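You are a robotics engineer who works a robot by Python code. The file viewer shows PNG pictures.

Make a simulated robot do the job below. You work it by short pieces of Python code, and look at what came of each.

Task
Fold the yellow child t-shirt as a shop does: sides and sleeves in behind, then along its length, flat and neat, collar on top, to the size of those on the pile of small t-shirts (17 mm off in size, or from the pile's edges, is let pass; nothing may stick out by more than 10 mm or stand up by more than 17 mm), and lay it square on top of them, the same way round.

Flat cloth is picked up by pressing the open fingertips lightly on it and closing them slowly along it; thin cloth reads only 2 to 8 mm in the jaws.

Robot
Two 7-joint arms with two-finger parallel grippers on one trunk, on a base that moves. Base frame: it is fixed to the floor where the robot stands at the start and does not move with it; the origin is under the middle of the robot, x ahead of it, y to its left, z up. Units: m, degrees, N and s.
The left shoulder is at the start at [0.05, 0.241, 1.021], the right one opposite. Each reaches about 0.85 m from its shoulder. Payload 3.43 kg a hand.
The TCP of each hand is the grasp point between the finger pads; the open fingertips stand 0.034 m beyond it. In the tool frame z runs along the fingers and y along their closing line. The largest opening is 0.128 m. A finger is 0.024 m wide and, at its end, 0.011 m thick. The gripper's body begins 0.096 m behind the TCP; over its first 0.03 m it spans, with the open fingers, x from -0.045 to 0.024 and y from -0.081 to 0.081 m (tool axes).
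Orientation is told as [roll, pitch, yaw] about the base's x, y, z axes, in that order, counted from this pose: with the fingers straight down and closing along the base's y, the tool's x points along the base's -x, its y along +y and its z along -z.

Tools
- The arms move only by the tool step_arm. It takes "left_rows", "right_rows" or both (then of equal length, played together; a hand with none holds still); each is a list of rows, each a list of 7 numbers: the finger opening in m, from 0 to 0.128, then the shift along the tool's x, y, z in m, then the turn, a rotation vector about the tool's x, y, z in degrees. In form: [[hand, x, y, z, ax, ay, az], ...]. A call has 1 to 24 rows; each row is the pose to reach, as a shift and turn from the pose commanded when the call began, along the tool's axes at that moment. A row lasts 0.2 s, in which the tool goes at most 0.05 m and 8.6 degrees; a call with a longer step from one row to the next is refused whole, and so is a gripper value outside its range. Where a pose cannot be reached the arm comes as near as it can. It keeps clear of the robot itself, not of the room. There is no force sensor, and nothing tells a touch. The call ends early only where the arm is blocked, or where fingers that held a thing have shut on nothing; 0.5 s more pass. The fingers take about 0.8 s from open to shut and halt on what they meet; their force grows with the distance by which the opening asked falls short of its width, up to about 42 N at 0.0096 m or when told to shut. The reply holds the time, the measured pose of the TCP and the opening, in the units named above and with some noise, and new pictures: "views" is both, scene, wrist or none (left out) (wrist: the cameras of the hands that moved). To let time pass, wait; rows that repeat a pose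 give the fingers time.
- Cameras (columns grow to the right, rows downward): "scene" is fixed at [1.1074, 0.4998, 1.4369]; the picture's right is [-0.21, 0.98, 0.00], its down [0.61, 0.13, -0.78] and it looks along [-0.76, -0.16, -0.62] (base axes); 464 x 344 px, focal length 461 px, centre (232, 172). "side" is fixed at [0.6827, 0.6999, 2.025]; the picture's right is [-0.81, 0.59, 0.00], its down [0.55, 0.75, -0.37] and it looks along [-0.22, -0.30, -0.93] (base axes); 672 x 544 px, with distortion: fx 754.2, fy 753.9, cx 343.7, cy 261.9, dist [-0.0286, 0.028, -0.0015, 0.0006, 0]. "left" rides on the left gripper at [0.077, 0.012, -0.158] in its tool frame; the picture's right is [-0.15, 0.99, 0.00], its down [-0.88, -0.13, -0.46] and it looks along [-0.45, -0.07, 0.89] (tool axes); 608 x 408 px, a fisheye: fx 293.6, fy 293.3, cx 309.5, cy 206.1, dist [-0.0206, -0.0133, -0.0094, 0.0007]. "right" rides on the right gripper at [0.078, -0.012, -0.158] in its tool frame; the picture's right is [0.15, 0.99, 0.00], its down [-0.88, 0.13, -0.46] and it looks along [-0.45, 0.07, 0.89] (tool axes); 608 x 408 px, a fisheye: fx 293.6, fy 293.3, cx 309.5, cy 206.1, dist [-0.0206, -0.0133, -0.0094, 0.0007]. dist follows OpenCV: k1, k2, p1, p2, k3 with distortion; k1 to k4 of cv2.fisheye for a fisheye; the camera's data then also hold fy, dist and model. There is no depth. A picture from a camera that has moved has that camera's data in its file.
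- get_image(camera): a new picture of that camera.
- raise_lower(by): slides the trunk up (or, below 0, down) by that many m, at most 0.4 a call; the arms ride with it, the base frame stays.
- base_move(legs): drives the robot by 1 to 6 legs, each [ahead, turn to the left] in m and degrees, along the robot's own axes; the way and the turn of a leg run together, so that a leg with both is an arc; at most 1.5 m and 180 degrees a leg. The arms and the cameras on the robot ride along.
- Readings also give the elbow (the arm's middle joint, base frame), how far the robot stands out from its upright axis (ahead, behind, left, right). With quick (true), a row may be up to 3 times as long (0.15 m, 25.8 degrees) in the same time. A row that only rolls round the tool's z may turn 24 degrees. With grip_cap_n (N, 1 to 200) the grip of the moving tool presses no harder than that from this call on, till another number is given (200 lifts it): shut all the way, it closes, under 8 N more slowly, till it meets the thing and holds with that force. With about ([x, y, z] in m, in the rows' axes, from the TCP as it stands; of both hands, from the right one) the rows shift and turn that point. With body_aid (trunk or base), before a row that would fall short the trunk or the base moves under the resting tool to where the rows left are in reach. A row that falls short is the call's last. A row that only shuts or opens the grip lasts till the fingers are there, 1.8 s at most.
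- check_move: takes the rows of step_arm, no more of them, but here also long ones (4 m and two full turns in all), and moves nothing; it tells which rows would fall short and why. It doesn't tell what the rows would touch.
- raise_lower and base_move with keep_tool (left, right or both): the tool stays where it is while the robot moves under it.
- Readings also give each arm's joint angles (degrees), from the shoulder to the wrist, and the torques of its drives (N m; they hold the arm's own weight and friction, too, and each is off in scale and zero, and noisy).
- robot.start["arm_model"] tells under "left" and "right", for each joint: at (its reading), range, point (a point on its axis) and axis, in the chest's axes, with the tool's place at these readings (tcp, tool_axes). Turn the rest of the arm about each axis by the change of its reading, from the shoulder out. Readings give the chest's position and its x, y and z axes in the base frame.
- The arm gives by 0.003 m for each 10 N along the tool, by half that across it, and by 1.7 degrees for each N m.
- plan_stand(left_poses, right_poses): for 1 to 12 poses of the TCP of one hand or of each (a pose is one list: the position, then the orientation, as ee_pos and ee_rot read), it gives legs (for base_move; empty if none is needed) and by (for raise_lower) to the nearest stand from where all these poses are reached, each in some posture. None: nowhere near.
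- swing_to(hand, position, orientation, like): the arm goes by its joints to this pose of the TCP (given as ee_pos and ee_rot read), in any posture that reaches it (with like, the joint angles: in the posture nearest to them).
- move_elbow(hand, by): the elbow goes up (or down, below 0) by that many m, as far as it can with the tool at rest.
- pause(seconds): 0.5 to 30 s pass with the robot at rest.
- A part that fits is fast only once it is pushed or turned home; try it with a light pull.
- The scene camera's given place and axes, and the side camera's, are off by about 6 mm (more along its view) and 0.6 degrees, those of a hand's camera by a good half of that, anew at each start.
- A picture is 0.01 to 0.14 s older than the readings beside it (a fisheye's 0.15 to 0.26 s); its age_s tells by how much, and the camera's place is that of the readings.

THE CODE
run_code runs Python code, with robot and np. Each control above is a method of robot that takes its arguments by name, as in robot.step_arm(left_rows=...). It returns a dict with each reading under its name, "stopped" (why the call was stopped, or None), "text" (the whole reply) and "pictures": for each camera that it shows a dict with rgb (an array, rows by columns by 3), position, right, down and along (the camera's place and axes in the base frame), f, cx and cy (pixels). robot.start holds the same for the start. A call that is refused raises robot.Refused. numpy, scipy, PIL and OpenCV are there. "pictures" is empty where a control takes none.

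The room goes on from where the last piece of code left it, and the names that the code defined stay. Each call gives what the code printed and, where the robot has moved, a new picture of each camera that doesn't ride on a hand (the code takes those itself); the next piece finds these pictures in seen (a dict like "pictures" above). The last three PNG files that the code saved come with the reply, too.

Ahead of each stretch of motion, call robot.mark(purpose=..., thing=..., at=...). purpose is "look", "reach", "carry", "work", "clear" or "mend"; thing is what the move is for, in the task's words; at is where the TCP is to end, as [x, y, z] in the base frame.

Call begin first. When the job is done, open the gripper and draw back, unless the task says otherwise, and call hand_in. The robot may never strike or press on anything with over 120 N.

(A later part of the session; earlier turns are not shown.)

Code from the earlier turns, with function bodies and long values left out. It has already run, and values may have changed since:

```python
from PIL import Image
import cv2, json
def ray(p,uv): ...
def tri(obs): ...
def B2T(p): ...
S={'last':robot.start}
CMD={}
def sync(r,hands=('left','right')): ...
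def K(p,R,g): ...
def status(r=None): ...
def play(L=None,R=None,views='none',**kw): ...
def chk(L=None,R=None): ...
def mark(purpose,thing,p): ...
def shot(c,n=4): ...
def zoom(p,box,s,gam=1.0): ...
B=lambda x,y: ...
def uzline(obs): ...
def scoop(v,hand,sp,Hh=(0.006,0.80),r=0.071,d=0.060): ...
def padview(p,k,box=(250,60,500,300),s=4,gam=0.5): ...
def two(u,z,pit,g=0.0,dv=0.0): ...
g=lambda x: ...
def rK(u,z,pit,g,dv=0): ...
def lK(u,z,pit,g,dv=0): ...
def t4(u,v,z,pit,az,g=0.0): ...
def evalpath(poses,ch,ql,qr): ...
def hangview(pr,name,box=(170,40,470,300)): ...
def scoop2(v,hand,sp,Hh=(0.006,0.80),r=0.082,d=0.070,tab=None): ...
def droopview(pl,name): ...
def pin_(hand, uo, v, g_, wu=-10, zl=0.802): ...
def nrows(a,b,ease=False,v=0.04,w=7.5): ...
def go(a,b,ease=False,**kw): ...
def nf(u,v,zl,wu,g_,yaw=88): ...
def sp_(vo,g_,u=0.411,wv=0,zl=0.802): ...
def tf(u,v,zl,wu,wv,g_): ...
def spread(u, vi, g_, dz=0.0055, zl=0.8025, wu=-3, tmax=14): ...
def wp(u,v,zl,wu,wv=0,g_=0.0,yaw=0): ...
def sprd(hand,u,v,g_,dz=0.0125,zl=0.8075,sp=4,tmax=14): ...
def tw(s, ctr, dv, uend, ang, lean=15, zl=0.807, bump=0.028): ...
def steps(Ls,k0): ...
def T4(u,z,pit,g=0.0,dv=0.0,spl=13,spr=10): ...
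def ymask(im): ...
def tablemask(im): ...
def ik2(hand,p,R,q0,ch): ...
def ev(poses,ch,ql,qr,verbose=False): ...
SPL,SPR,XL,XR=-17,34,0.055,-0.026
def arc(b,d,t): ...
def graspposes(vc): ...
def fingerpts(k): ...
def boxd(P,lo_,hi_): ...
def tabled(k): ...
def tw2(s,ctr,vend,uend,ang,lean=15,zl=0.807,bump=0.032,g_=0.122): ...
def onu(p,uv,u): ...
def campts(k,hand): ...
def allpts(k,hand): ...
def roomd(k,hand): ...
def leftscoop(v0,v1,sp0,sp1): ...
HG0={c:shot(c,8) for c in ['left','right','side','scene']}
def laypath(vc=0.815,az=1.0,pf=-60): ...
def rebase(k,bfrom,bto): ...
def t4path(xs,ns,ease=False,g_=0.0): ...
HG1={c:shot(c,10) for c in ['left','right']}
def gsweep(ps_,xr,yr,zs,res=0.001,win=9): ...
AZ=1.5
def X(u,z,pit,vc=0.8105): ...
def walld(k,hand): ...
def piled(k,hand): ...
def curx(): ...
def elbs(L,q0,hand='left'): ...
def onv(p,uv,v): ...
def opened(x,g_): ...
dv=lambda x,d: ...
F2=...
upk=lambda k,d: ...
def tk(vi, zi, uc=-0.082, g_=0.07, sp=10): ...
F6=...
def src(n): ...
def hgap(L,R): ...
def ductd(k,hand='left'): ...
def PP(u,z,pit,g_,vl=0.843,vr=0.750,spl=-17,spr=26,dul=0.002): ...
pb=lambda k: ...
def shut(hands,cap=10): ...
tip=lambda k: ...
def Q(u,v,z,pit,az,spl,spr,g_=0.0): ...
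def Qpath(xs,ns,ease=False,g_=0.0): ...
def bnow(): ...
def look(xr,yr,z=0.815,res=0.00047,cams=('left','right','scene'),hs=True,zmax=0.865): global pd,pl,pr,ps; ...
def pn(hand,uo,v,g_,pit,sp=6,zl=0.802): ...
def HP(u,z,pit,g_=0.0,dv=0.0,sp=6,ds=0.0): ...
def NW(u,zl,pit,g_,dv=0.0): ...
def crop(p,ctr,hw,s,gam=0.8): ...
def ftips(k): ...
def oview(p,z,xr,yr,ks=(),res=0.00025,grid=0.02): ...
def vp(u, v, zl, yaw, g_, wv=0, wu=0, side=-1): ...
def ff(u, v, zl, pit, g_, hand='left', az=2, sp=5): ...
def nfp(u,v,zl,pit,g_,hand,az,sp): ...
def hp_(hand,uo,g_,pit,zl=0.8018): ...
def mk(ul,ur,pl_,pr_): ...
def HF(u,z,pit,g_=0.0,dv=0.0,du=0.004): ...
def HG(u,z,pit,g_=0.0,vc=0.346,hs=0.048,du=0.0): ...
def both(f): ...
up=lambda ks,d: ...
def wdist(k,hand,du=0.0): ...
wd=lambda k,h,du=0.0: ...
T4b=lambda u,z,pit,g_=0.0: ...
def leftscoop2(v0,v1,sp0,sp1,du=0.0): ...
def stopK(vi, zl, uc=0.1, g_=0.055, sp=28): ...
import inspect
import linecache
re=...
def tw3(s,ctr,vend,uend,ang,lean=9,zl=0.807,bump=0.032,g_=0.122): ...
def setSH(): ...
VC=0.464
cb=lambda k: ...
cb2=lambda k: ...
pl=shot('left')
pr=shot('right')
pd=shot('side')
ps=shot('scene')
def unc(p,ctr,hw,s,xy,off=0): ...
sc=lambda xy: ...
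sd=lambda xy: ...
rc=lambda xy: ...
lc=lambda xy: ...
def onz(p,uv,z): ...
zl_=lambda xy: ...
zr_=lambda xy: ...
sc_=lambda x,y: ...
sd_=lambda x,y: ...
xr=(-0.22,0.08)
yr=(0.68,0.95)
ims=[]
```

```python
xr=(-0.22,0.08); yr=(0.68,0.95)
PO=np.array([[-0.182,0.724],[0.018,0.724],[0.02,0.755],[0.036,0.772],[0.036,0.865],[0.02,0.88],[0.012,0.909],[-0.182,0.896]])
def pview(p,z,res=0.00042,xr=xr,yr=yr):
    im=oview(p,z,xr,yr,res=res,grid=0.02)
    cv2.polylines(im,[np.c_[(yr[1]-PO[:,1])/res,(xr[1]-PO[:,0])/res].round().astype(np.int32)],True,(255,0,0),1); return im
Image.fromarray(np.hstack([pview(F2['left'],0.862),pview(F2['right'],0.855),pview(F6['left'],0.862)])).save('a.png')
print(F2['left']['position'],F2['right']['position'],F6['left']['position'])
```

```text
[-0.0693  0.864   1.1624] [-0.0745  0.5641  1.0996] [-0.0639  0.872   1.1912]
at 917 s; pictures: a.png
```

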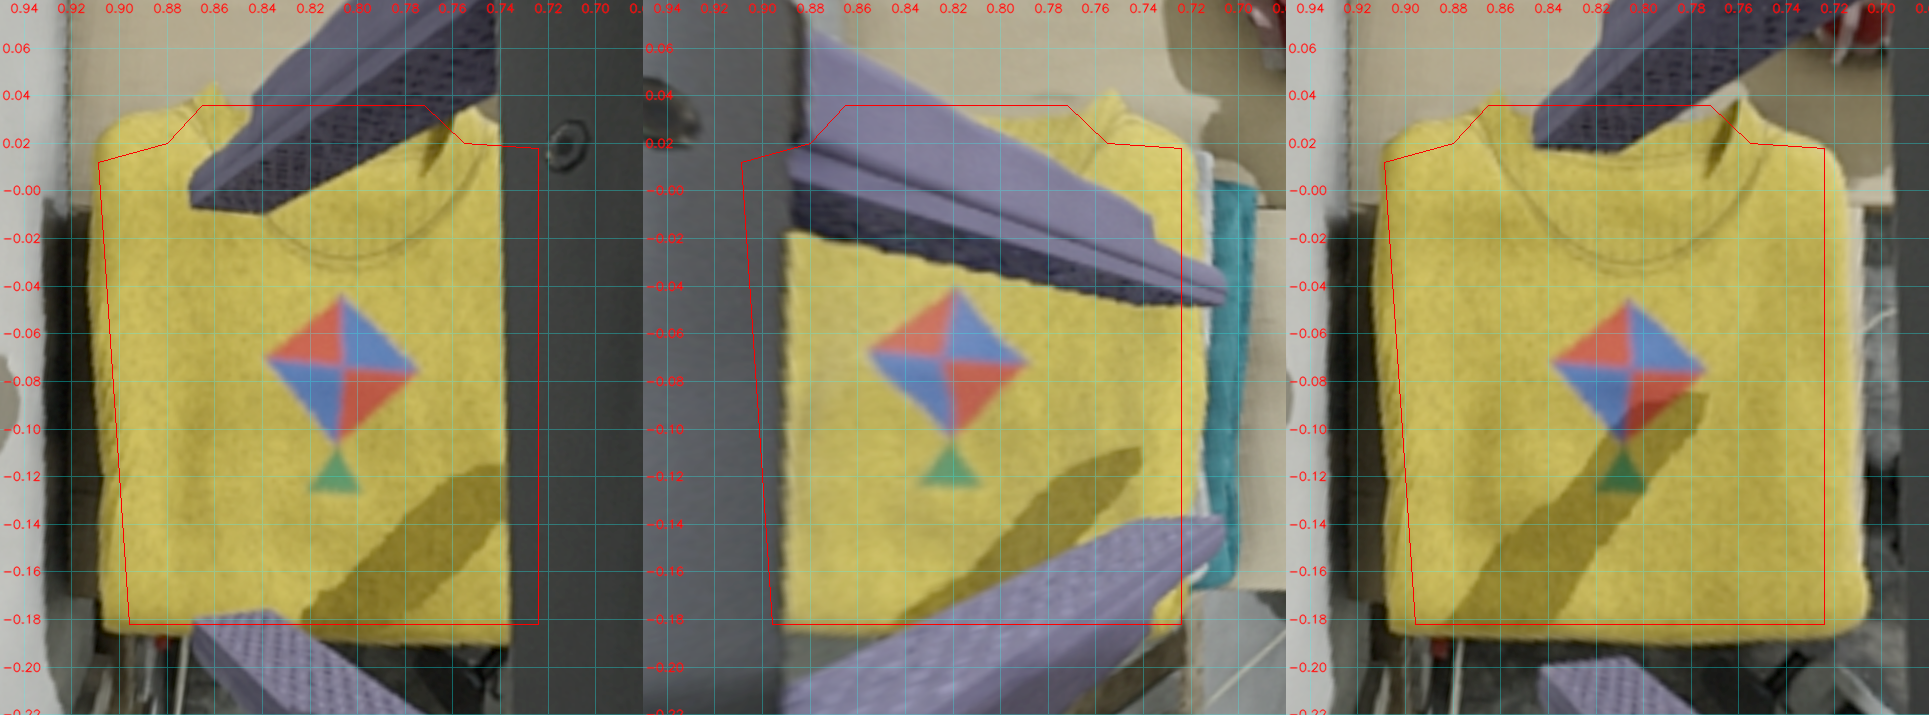

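```python
bn=bnow(); D_,T_=0.149,36.2
bend=arc(bn,D_,T_); print(bn,bend)
AZ=0.5
def X(u,z,pit,vc=0.8097): return np.array([u,vc,z,pit,AZ])
hov=t4(0.0,0.775,1.045,-14,AZ)
pre=[rebase(k,bend,bn) for k in hov]
ctrp=np.mean([tip(k) for k in pre],axis=0); az1=AZ-T_
lat=np.array([-np.sin(np.radians(az1)),np.cos(np.radians(az1))]); c1=ctrp[:2]-lat*(XL+XR)/2
z0=tip(CMD['left'])[2]
x0=np.array([-0.017,VC,z0,-18,0]); x1=np.array([c1[0],c1[1],1.045,-14,az1]); print(x0,x1)
L,R=t4path([x0,x1],[12],True)
print(steps(L,CMD['left']),steps(R,CMD['right']),np.round(L[-1]['p']-pre[0]['p'],4))
c=chk(L,R)
if 'every row is in reach' in c['text']:
    mark('carry','folded yellow t-shirt: to the pile',(hov[0]['p']+hov[1]['p'])/2)
    r=play(L,R,grip_cap_n=10); status(r)
    el=B2T(r['left_elbow']); ea=rebase(K(el,np.eye(3),0),bn,bend)['p']; print('left elbow after the drive',ea)
    if not r['stopped'] and ea[1]<0.83:
        r=robot.base_move(legs=[[D_,T_]]); sync(r); CMD['left']['g']=0.0; CMD['right']['g']=0.0; status(r)
HG3={c_:shot(c_,8) for c_ in ('left','right')}; pl,pr=HG3['left'],HG3['right']
xr=(-0.22,0.08); yr=(0.68,0.95)
Image.fromarray(np.hstack([pview(pl,0.843,0.00036),pview(pr,0.843,0.00036)])).save('a.png')
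Image.fromarray(np.hstack([g(cv2.resize(pl['rgb'],None,fx=1.5,fy=1.5,interpolation=cv2.INTER_CUBIC)),g(cv2.resize(pr['rgb'],None,fx=1.5,fy=1.5,interpolation=cv2.INTER_CUBIC))])).save('b.png')
```

```text
(np.float64(-0.5472599429856747), np.float64(0.28236459552025295), np.float64(11.8)) (np.float64(-0.4202300285101652), np.float64(0.35541003608254423), np.float64(48.0))
[ -0.017    0.464    1.1355 -18.       0.    ] [  0.0397   0.3728   1.045  -14.     -35.7   ]
(np.float64(0.016790865451581764), np.float64(3.821213693979625)) (np.float64(0.013228805601939864), np.float64(3.821213693979628)) [0. 0. 0.]
every row is in reach
left T [0.0585 0.4135 1.0766] err [-1.1 -0.5  0.1] rpy [  14.5   16.5 -121.7] w 0.0099 q [98.6, 2.7, -89.1, 60.4, 77.6, -84.9, -77.8] elb [-0.2477  0.5906  1.266 ]
right T [0.0066 0.34   1.0729] err [-1.3 -0.1  0.6] rpy [-16.4 -32.4  63.1] w 0.0099 q [84.4, 32.1, -75.0, 106.2, 61.1, -79.6, 26.4] elb [-0.151  -0.0281  1.198 ]
t 922.7 base T [-0.5473  0.2824] 11.8 chest z 1.2192 out [0.65, 0.28, 0.3, 0.45] stopped None
left elbow after the drive [-0.3606  0.7811  1.266 ]
left T [-0.0017  0.8237  1.0773] err [0. 0. 0.] rpy [ 14.6  16.5 -85.5] w 0.0099 q [98.6, 2.8, -89.0, 60.5, 77.5, -84.9, -77.8] elb [-0.3537  0.7859  1.266 ]
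right T [-0.0001  0.7338  1.0726] err [0. 0. 0.] rpy [-16.5 -32.6  99.3] w 0.0099 q [84.3, 32.1, -75.0, 106.3, 60.9, -79.5, 26.5] elb [0.0898 0.3433 1.197 ]
t 925.2 base T [-0.4143  0.3632] 48.3 chest z 1.2192 out [0.65, 0.28, 0.3, 0.45] stopped None
at 926 s; pictures: scene, side, a.png, b.png
```

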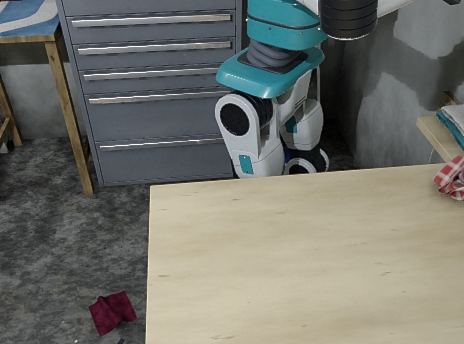

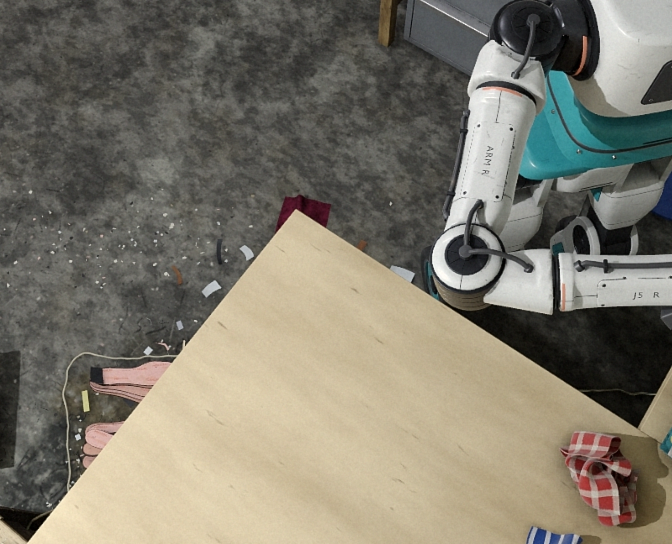

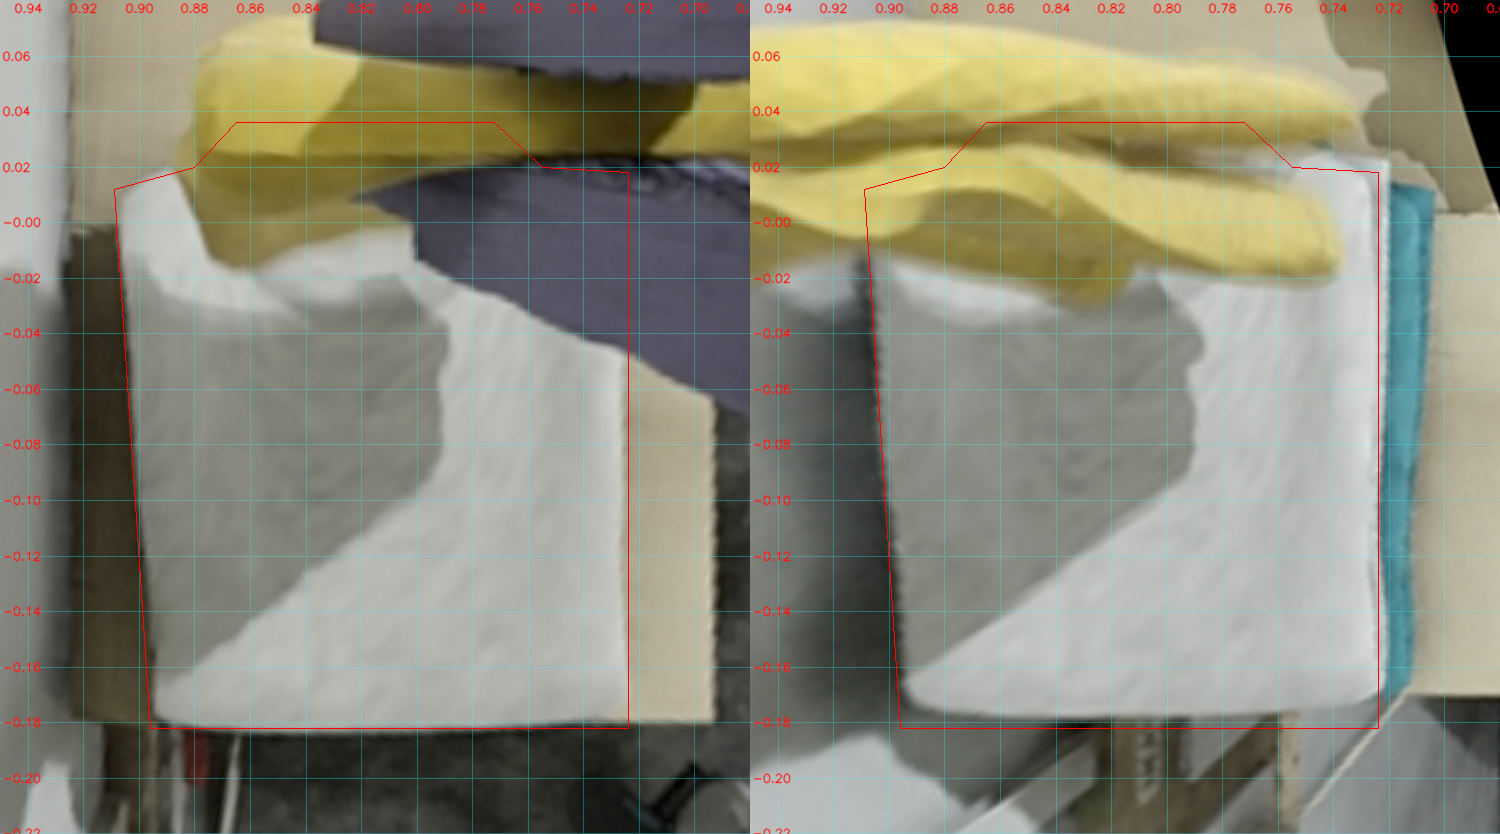

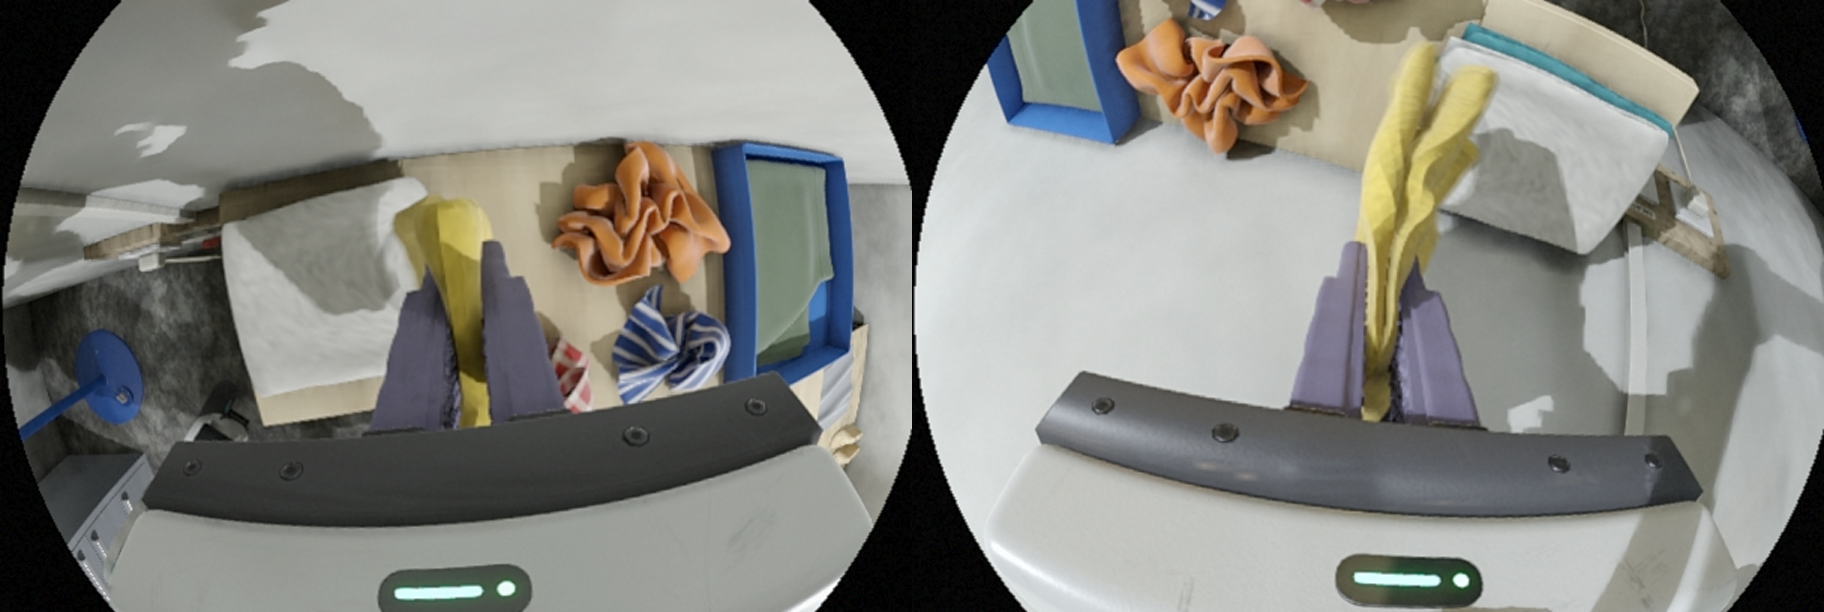

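```python
setSH()
c_,az_,_=curx(); print(c_,az_)
x0=np.array([c_[0],c_[1],c_[2],-14,az_])
xs=[X(0.050,0.987,-20),X(0.042,0.965,-20),X(-0.005,0.955,-16)]
L,R=t4path([x0]+xs,[7,2,4])
print(steps(L,CMD['left']),steps(R,CMD['right']),[wd(k,'left') for k in L])
eo,q=elbs(L,S['last']['left_joint angles']); print([e[1] for e in eo],np.round(q))
print('wall',[round(float(walld(k,'left')),3) for k in L])
c=chk(L,R)
Image.fromarray(np.hstack([oview(pr,0.83,(-0.02,0.20),(0.60,0.86),res=0.00036),oview(pl,0.83,(-0.02,0.20),(0.60,0.86),res=0.00036)])).save('a.png')
```

```text
[0.0064 0.7787 1.0453] 0.30047960921810485
(np.float64(0.011704699910719632), np.float64(1.0000000000000078)) (np.float64(0.01170469991071974), np.float64(1.067380217375506)) [0.55, 0.553, 0.556, 0.559, 0.562, 0.566, 0.57, 0.566, 0.563, 0.556, 0.549, 0.542, 0.536]
[0.785, 0.785, 0.784, 0.782, 0.781, 0.779, 0.776, 0.78, 0.784, 0.791, 0.797, 0.803, 0.809] [ 90.   9. -93.  65.  72. -75. -76.]
wall [0.045, 0.041, 0.036, 0.032, 0.027, 0.023, 0.019, 0.019, 0.019, 0.019, 0.019, 0.018, 0.018]
every row is in reach
at 929 s; pictures: scene, side, a.png
```

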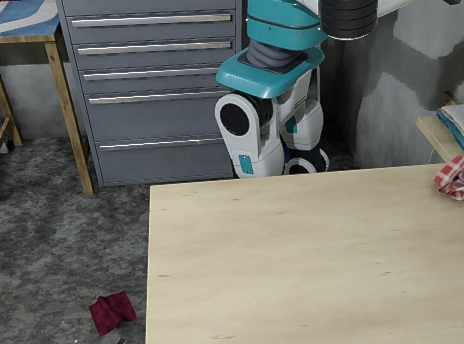

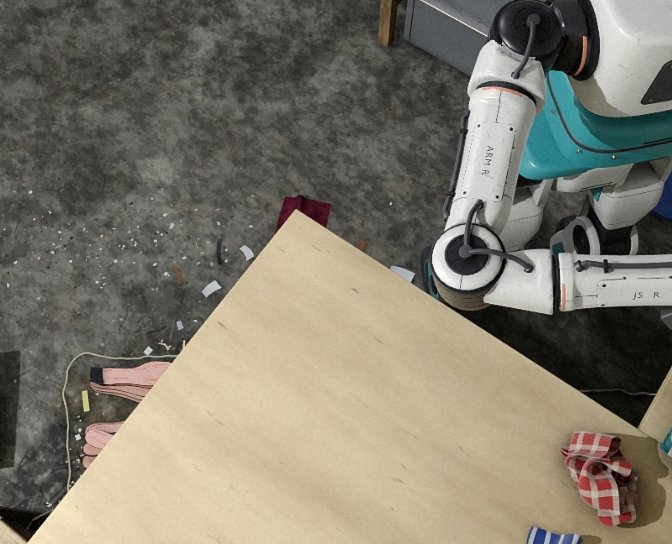

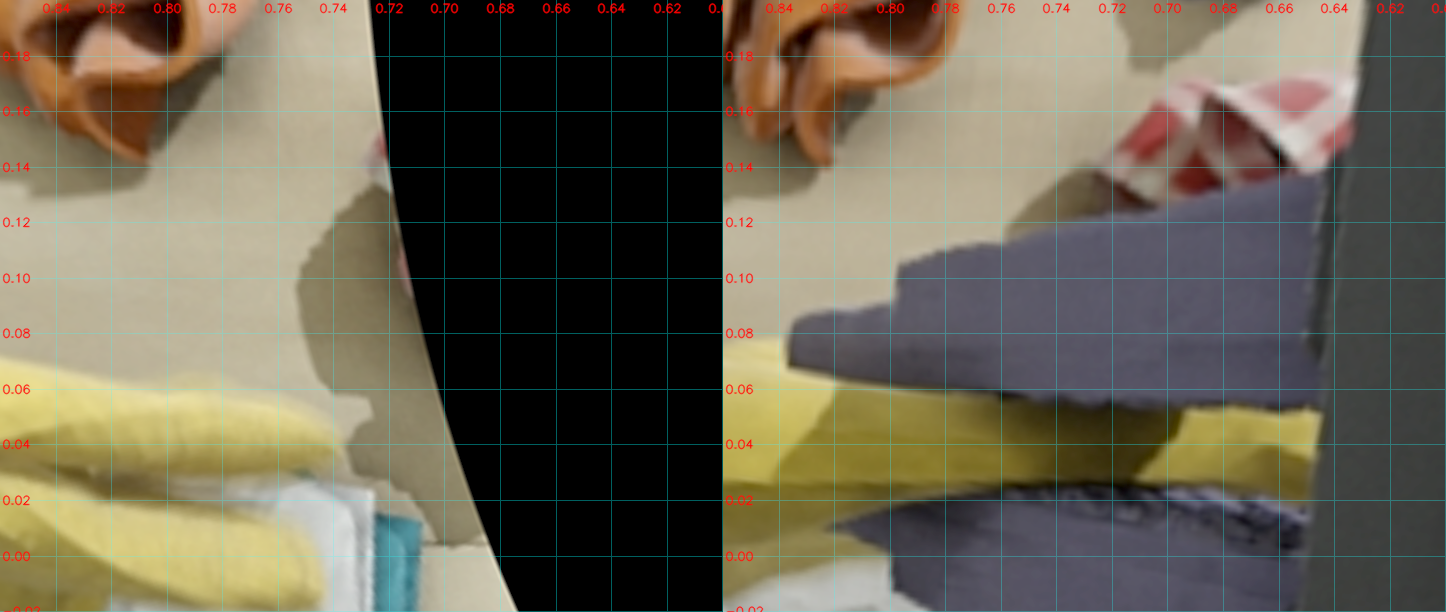

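```python
mark('carry','folded yellow t-shirt: lay it on the pile',(t4(*X(-0.114,0.868,-59))[0]['p']+t4(*X(-0.114,0.868,-59))[1]['p'])/2)
r=play(L[:9],R[:9],grip_cap_n=10); status(r)
robot.pause(seconds=0.5) if False else None
pl=shot('left',6); pr=shot('right',6)
xr=(-0.10,0.10); yr=(0.68,0.95)
Image.fromarray(np.hstack([pview(pl,0.843,0.0003,xr,yr),pview(pr,0.843,0.0003,xr,yr)])).save('a.png')
Image.fromarray(np.hstack([zoom(pl,(200,80,400,280),4,0.8),zoom(pr,(260,0,460,200),4,0.8)])).save('b.png')
```

```text
left T [0.0305 0.8545 0.9952] err [-0.  -0.1 -0.4] rpy [ 21.1  16.  -83.5] w 0.0099 q [89.1, 2.0, -90.9, 54.2, 70.2, -70.8, -79.0] elb [-0.3474  0.7859  1.214 ]
right T [0.0324 0.7644 0.9913] err [-0.4 -0.2 -0.2] rpy [-23.6 -31.6 103.7] w 0.0099 q [76.9, 29.2, -81.1, 98.1, 47.6, -70.6, 23.3] elb [0.0807 0.3538 1.159 ]
t 930.9 base T [-0.4141  0.3633] 48.3 chest z 1.2192 out [0.7, 0.28, 0.3, 0.44] stopped None
at 931 s; pictures: scene, side, a.png, b.png
```

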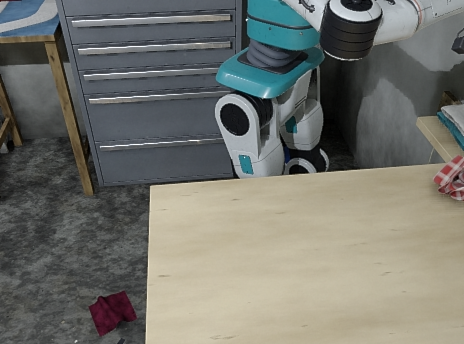

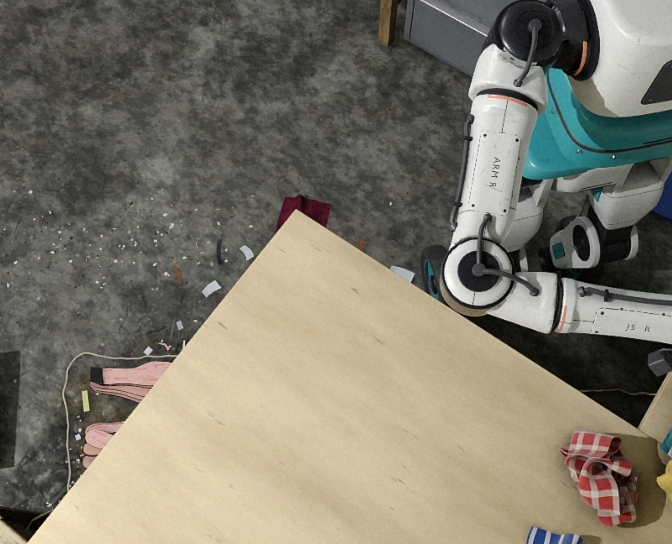

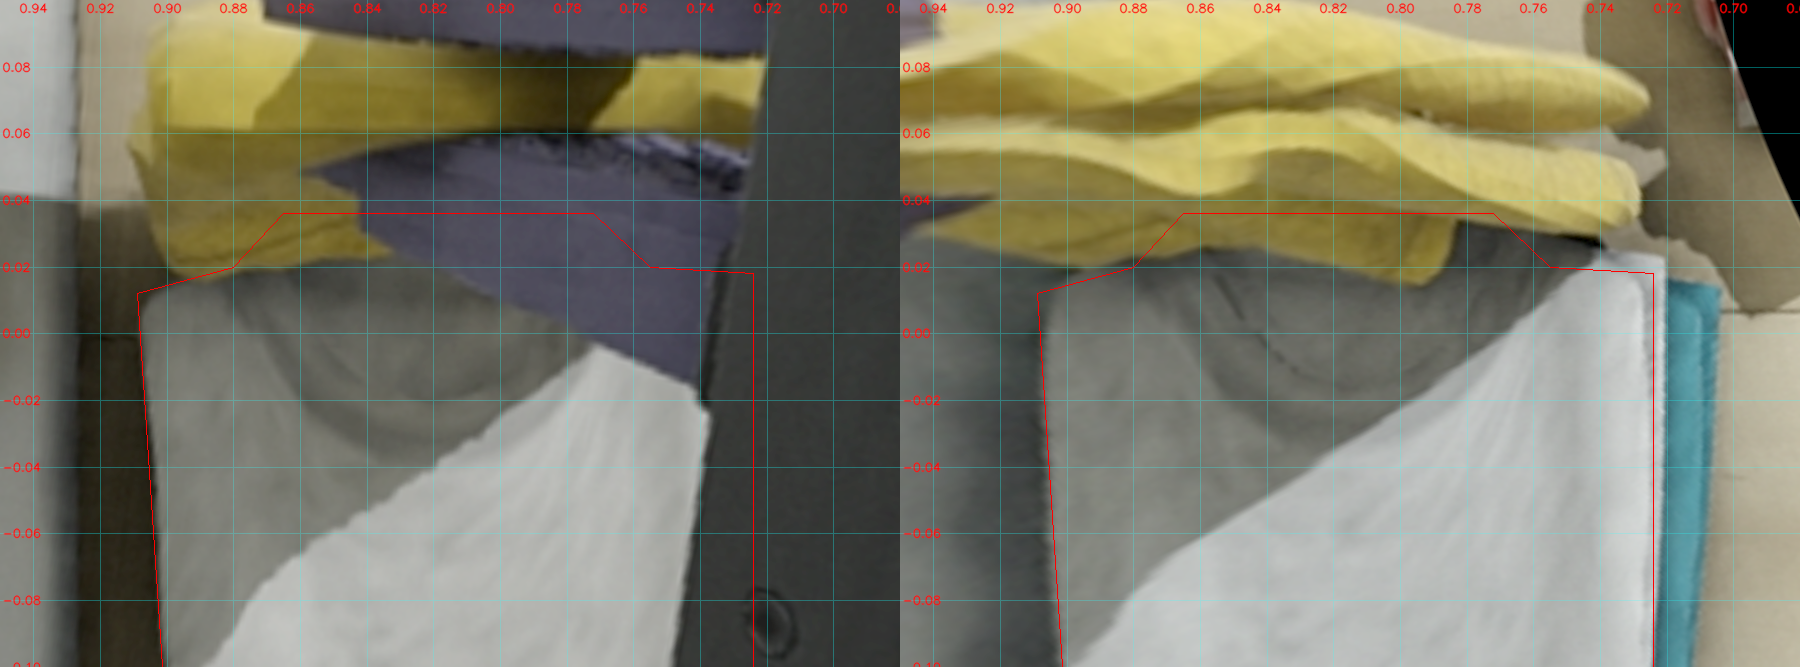

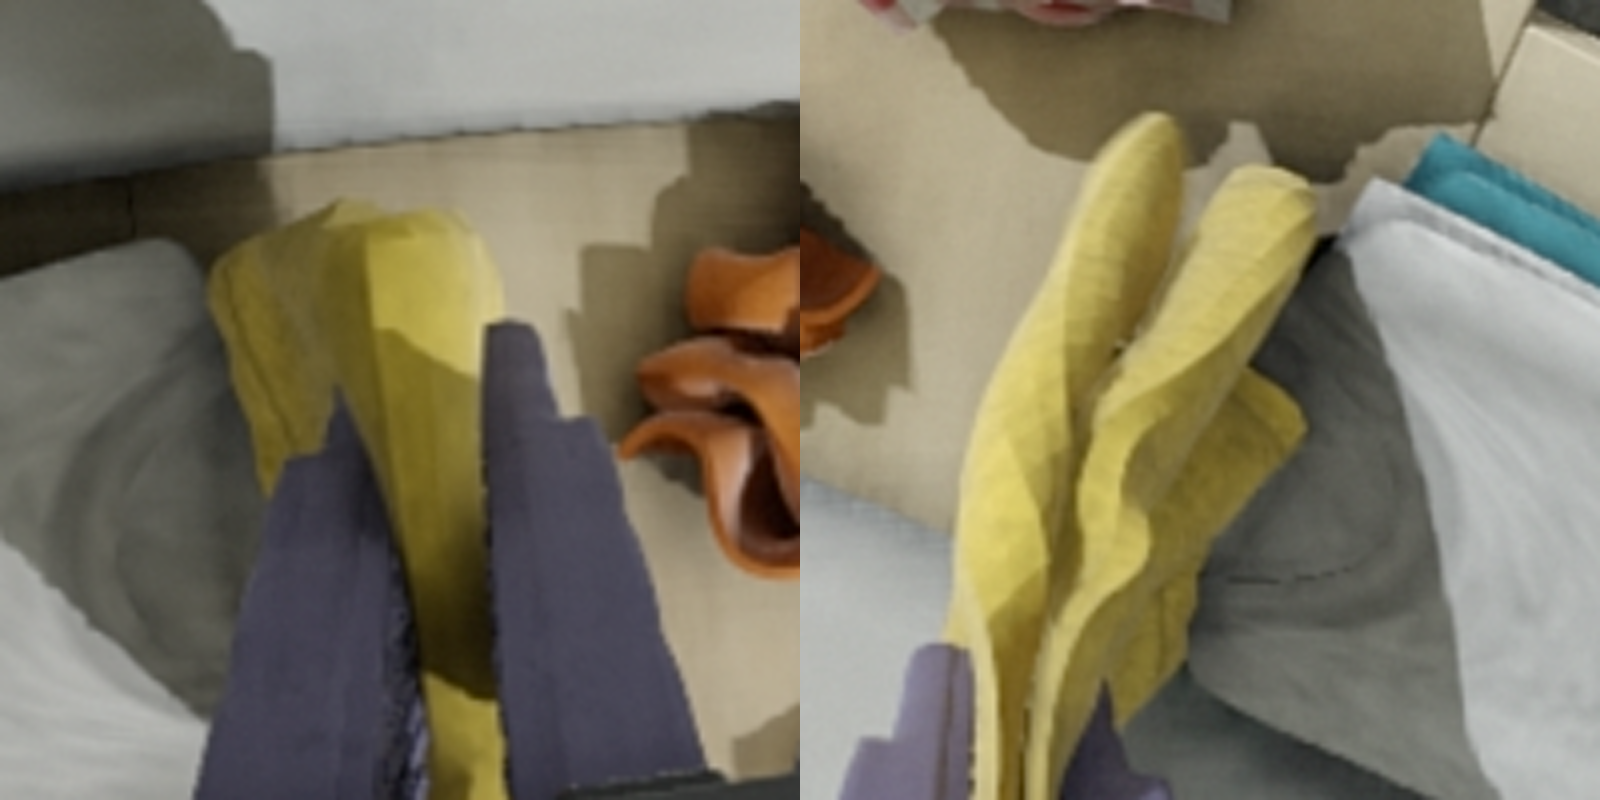

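```python
xs=[X(0.042,0.965,-20),X(0.018,0.965,-17),X(-0.012,0.955,-14)]
L,R=t4path(xs,[2,3])
eo,q=elbs(L,S['last']['left_joint angles']); print([e[1] for e in eo],np.round(q))
c=chk(L,R)
if 'every row is in reach' in c['text']:
    r=play(L,R,grip_cap_n=10); status(r)
pl=shot('left',6); pr=shot('right',6)
Image.fromarray(np.hstack([pview(pl,0.843,0.0003,xr,yr),pview(pr,0.843,0.0003,xr,yr)])).save('a.png')
Image.fromarray(np.hstack([zoom(pl,(220,80,420,280),4,0.8),zoom(pr,(220,0,420,200),4,0.8)])).save('b.png')
```

```text
[0.79, 0.795, 0.799, 0.804, 0.808] [ 90.   8. -92.  65.  71. -77. -77.]
every row is in reach
left T [-0.0201  0.8548  0.9862] err [ 0.1  0.1 -0.3] rpy [ 14.6  16.5 -85.4] w 0.0099 q [90.2, 8.2, -93.3, 64.5, 72.2, -76.7, -76.7] elb [-0.3738  0.8075  1.219 ]
right T [-0.0182  0.7644  0.9828] err [ 0.2 -0.2  0.5] rpy [-16.7 -33.  100. ] w 0.0099 q [75.6, 26.7, -80.9, 101.1, 49.2, -71.7, 29.5] elb [0.0738 0.3646 1.151 ]
t 934.1 base T [-0.4142  0.3634] 48.3 chest z 1.2194 out [0.66, 0.28, 0.33, 0.42] stopped None
at 934 s; pictures: scene, side, a.png, b.png
```

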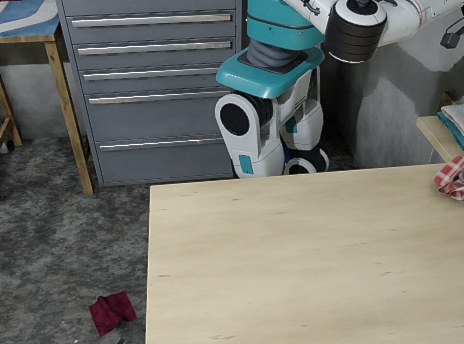

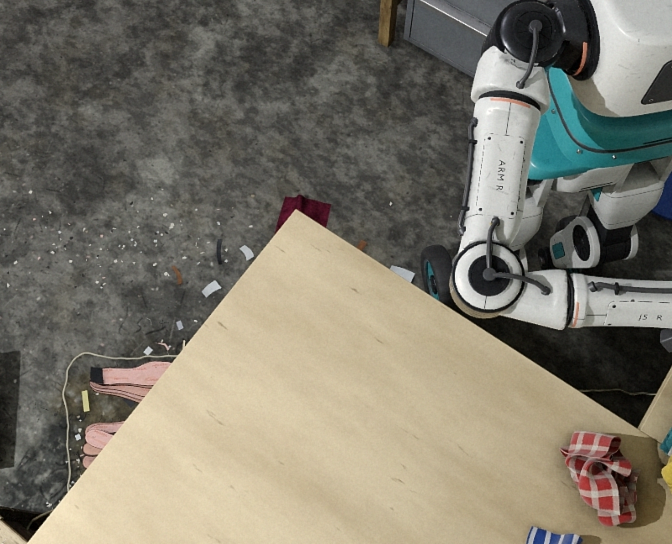

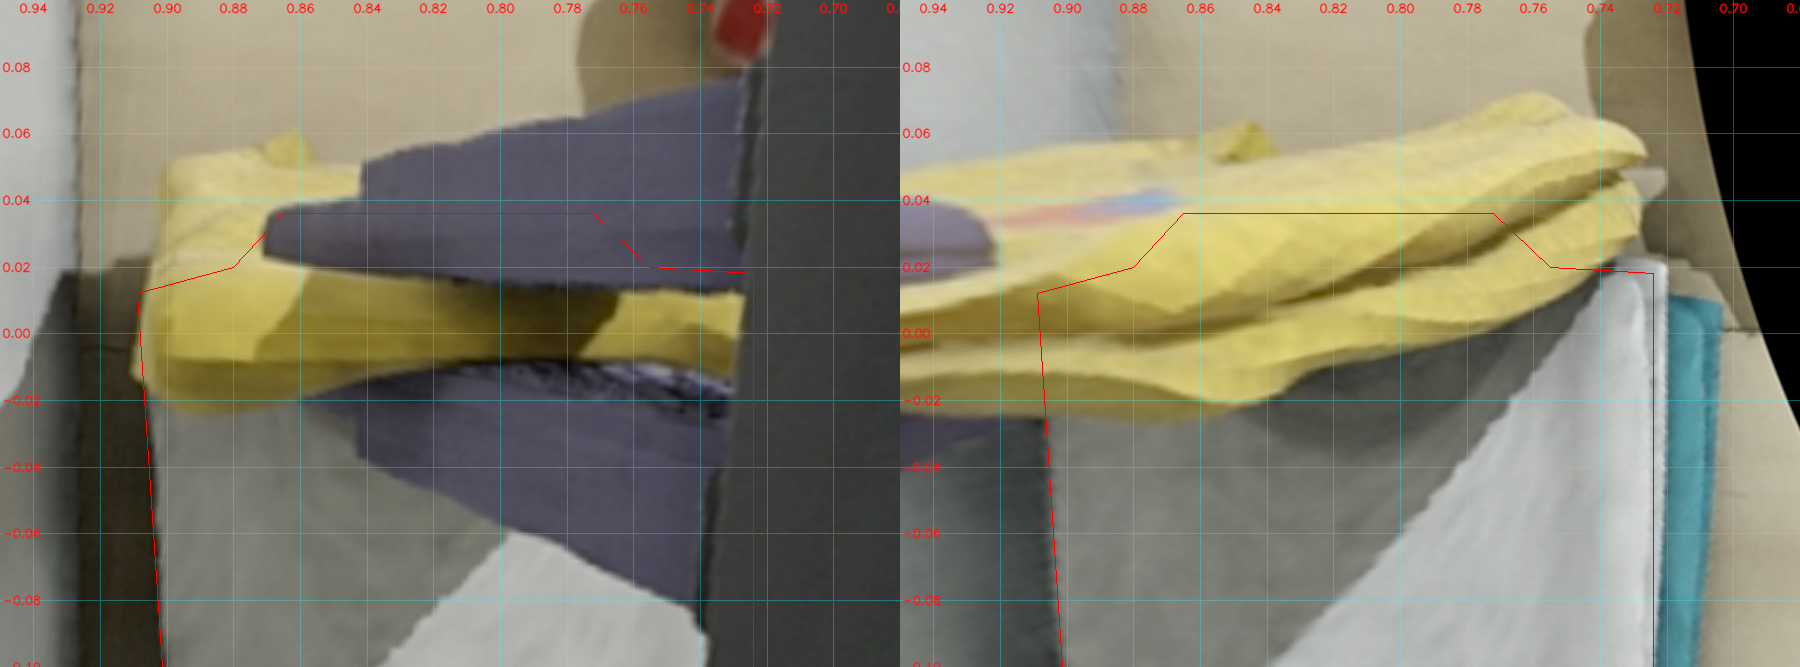

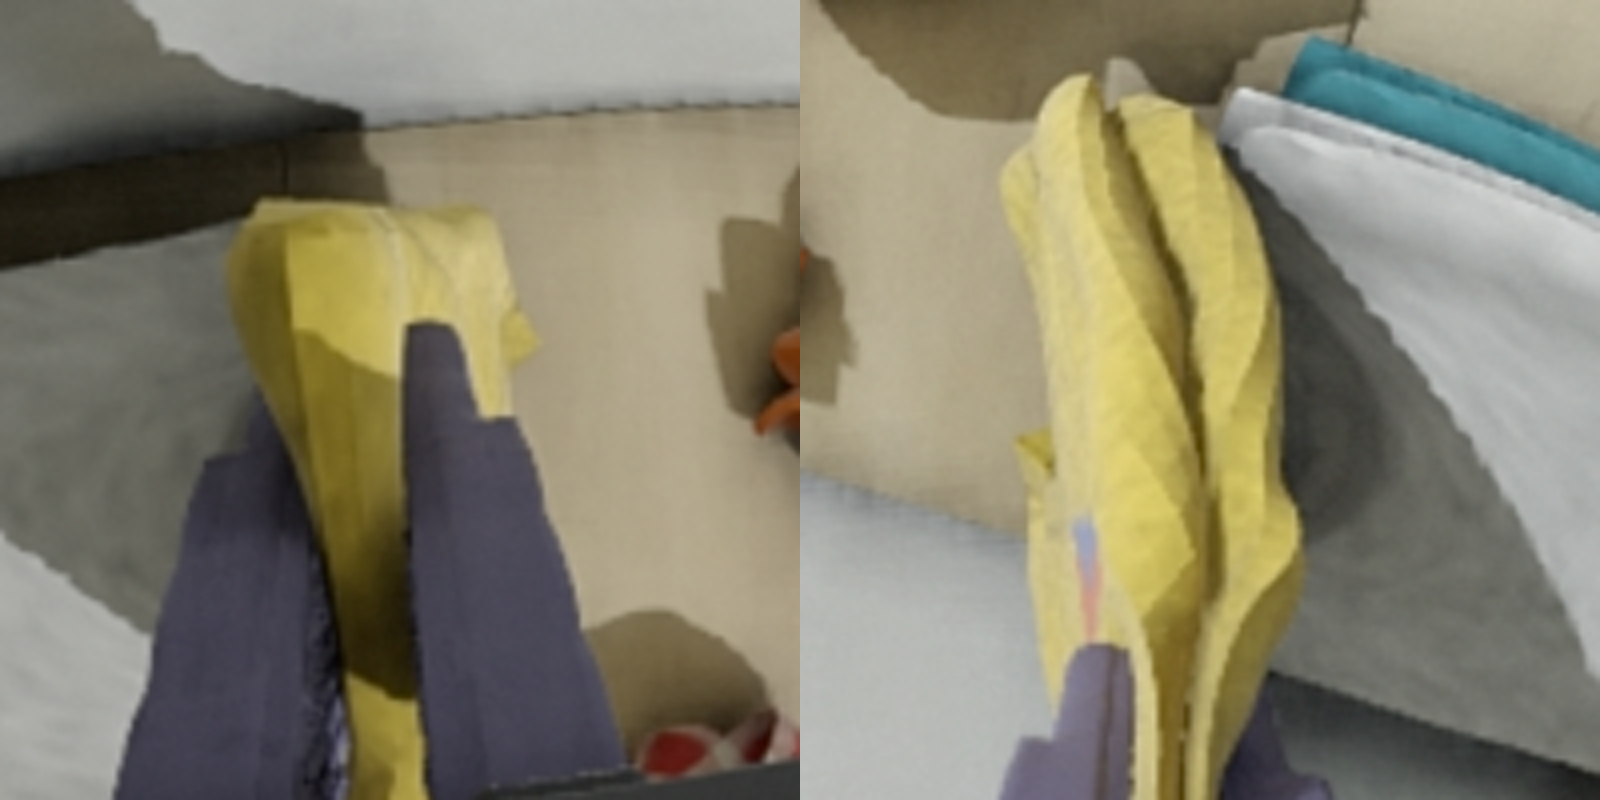

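```python
r=robot.move_elbow(hand='left',by=-0.05); S['last']=r; status(r)
sync(r); CMD['left']['g']=0.0; CMD['right']['g']=0.0
xs2=[xs[2],X(-0.05,0.928,-24),X(-0.085,0.897,-42),X(-0.106,0.873,-57)]
L,R=t4path(xs2,[4,4,3])
eo,q=elbs(L,r['left_joint angles']); print(max(e[1] for e in eo),np.round(q))
print('wall',[round(float(walld(k,'left')),3) for k in L]); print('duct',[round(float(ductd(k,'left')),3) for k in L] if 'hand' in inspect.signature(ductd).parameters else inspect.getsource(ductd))
c=chk(L,R)
if 'every row is in reach' in c['text'] and max(e[1] for e in eo)<0.848:
    r=play(L,R,grip_cap_n=10); status(r)
pl=shot('left',6); pr=shot('right',6)
xr=(-0.20,0.08); yr=(0.68,0.95)
Image.fromarray(np.hstack([pview(pl,0.858,0.00036,xr,yr),pview(pr,0.852,0.00036,xr,yr)])).save('a.png')
Image.fromarray(np.hstack([zoom(pl,(220,40,460,280),4,0.8),zoom(pr,(170,0,410,240),4,0.8)])).save('b.png')
```

```text
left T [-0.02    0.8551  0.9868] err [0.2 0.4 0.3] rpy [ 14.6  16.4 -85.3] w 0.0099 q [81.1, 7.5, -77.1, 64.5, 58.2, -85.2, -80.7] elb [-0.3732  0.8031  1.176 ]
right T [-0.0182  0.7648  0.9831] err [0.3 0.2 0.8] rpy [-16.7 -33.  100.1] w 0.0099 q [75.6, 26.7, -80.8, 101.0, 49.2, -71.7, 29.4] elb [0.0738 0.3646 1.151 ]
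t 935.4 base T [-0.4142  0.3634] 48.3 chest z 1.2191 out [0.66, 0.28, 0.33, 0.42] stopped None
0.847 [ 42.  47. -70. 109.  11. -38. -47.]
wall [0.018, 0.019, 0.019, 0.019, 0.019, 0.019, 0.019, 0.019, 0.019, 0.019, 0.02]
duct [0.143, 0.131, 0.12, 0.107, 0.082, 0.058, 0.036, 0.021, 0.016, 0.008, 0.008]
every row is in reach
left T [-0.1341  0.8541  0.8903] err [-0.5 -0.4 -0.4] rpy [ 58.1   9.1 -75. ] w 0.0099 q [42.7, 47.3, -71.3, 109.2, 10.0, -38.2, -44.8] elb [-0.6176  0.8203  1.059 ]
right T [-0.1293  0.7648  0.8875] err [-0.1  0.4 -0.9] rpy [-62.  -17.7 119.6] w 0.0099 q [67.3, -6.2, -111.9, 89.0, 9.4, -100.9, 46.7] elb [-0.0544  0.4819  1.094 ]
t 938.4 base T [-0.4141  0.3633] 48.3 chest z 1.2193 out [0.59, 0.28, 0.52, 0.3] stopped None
at 939 s; pictures: scene, side, a.png, b.png
```

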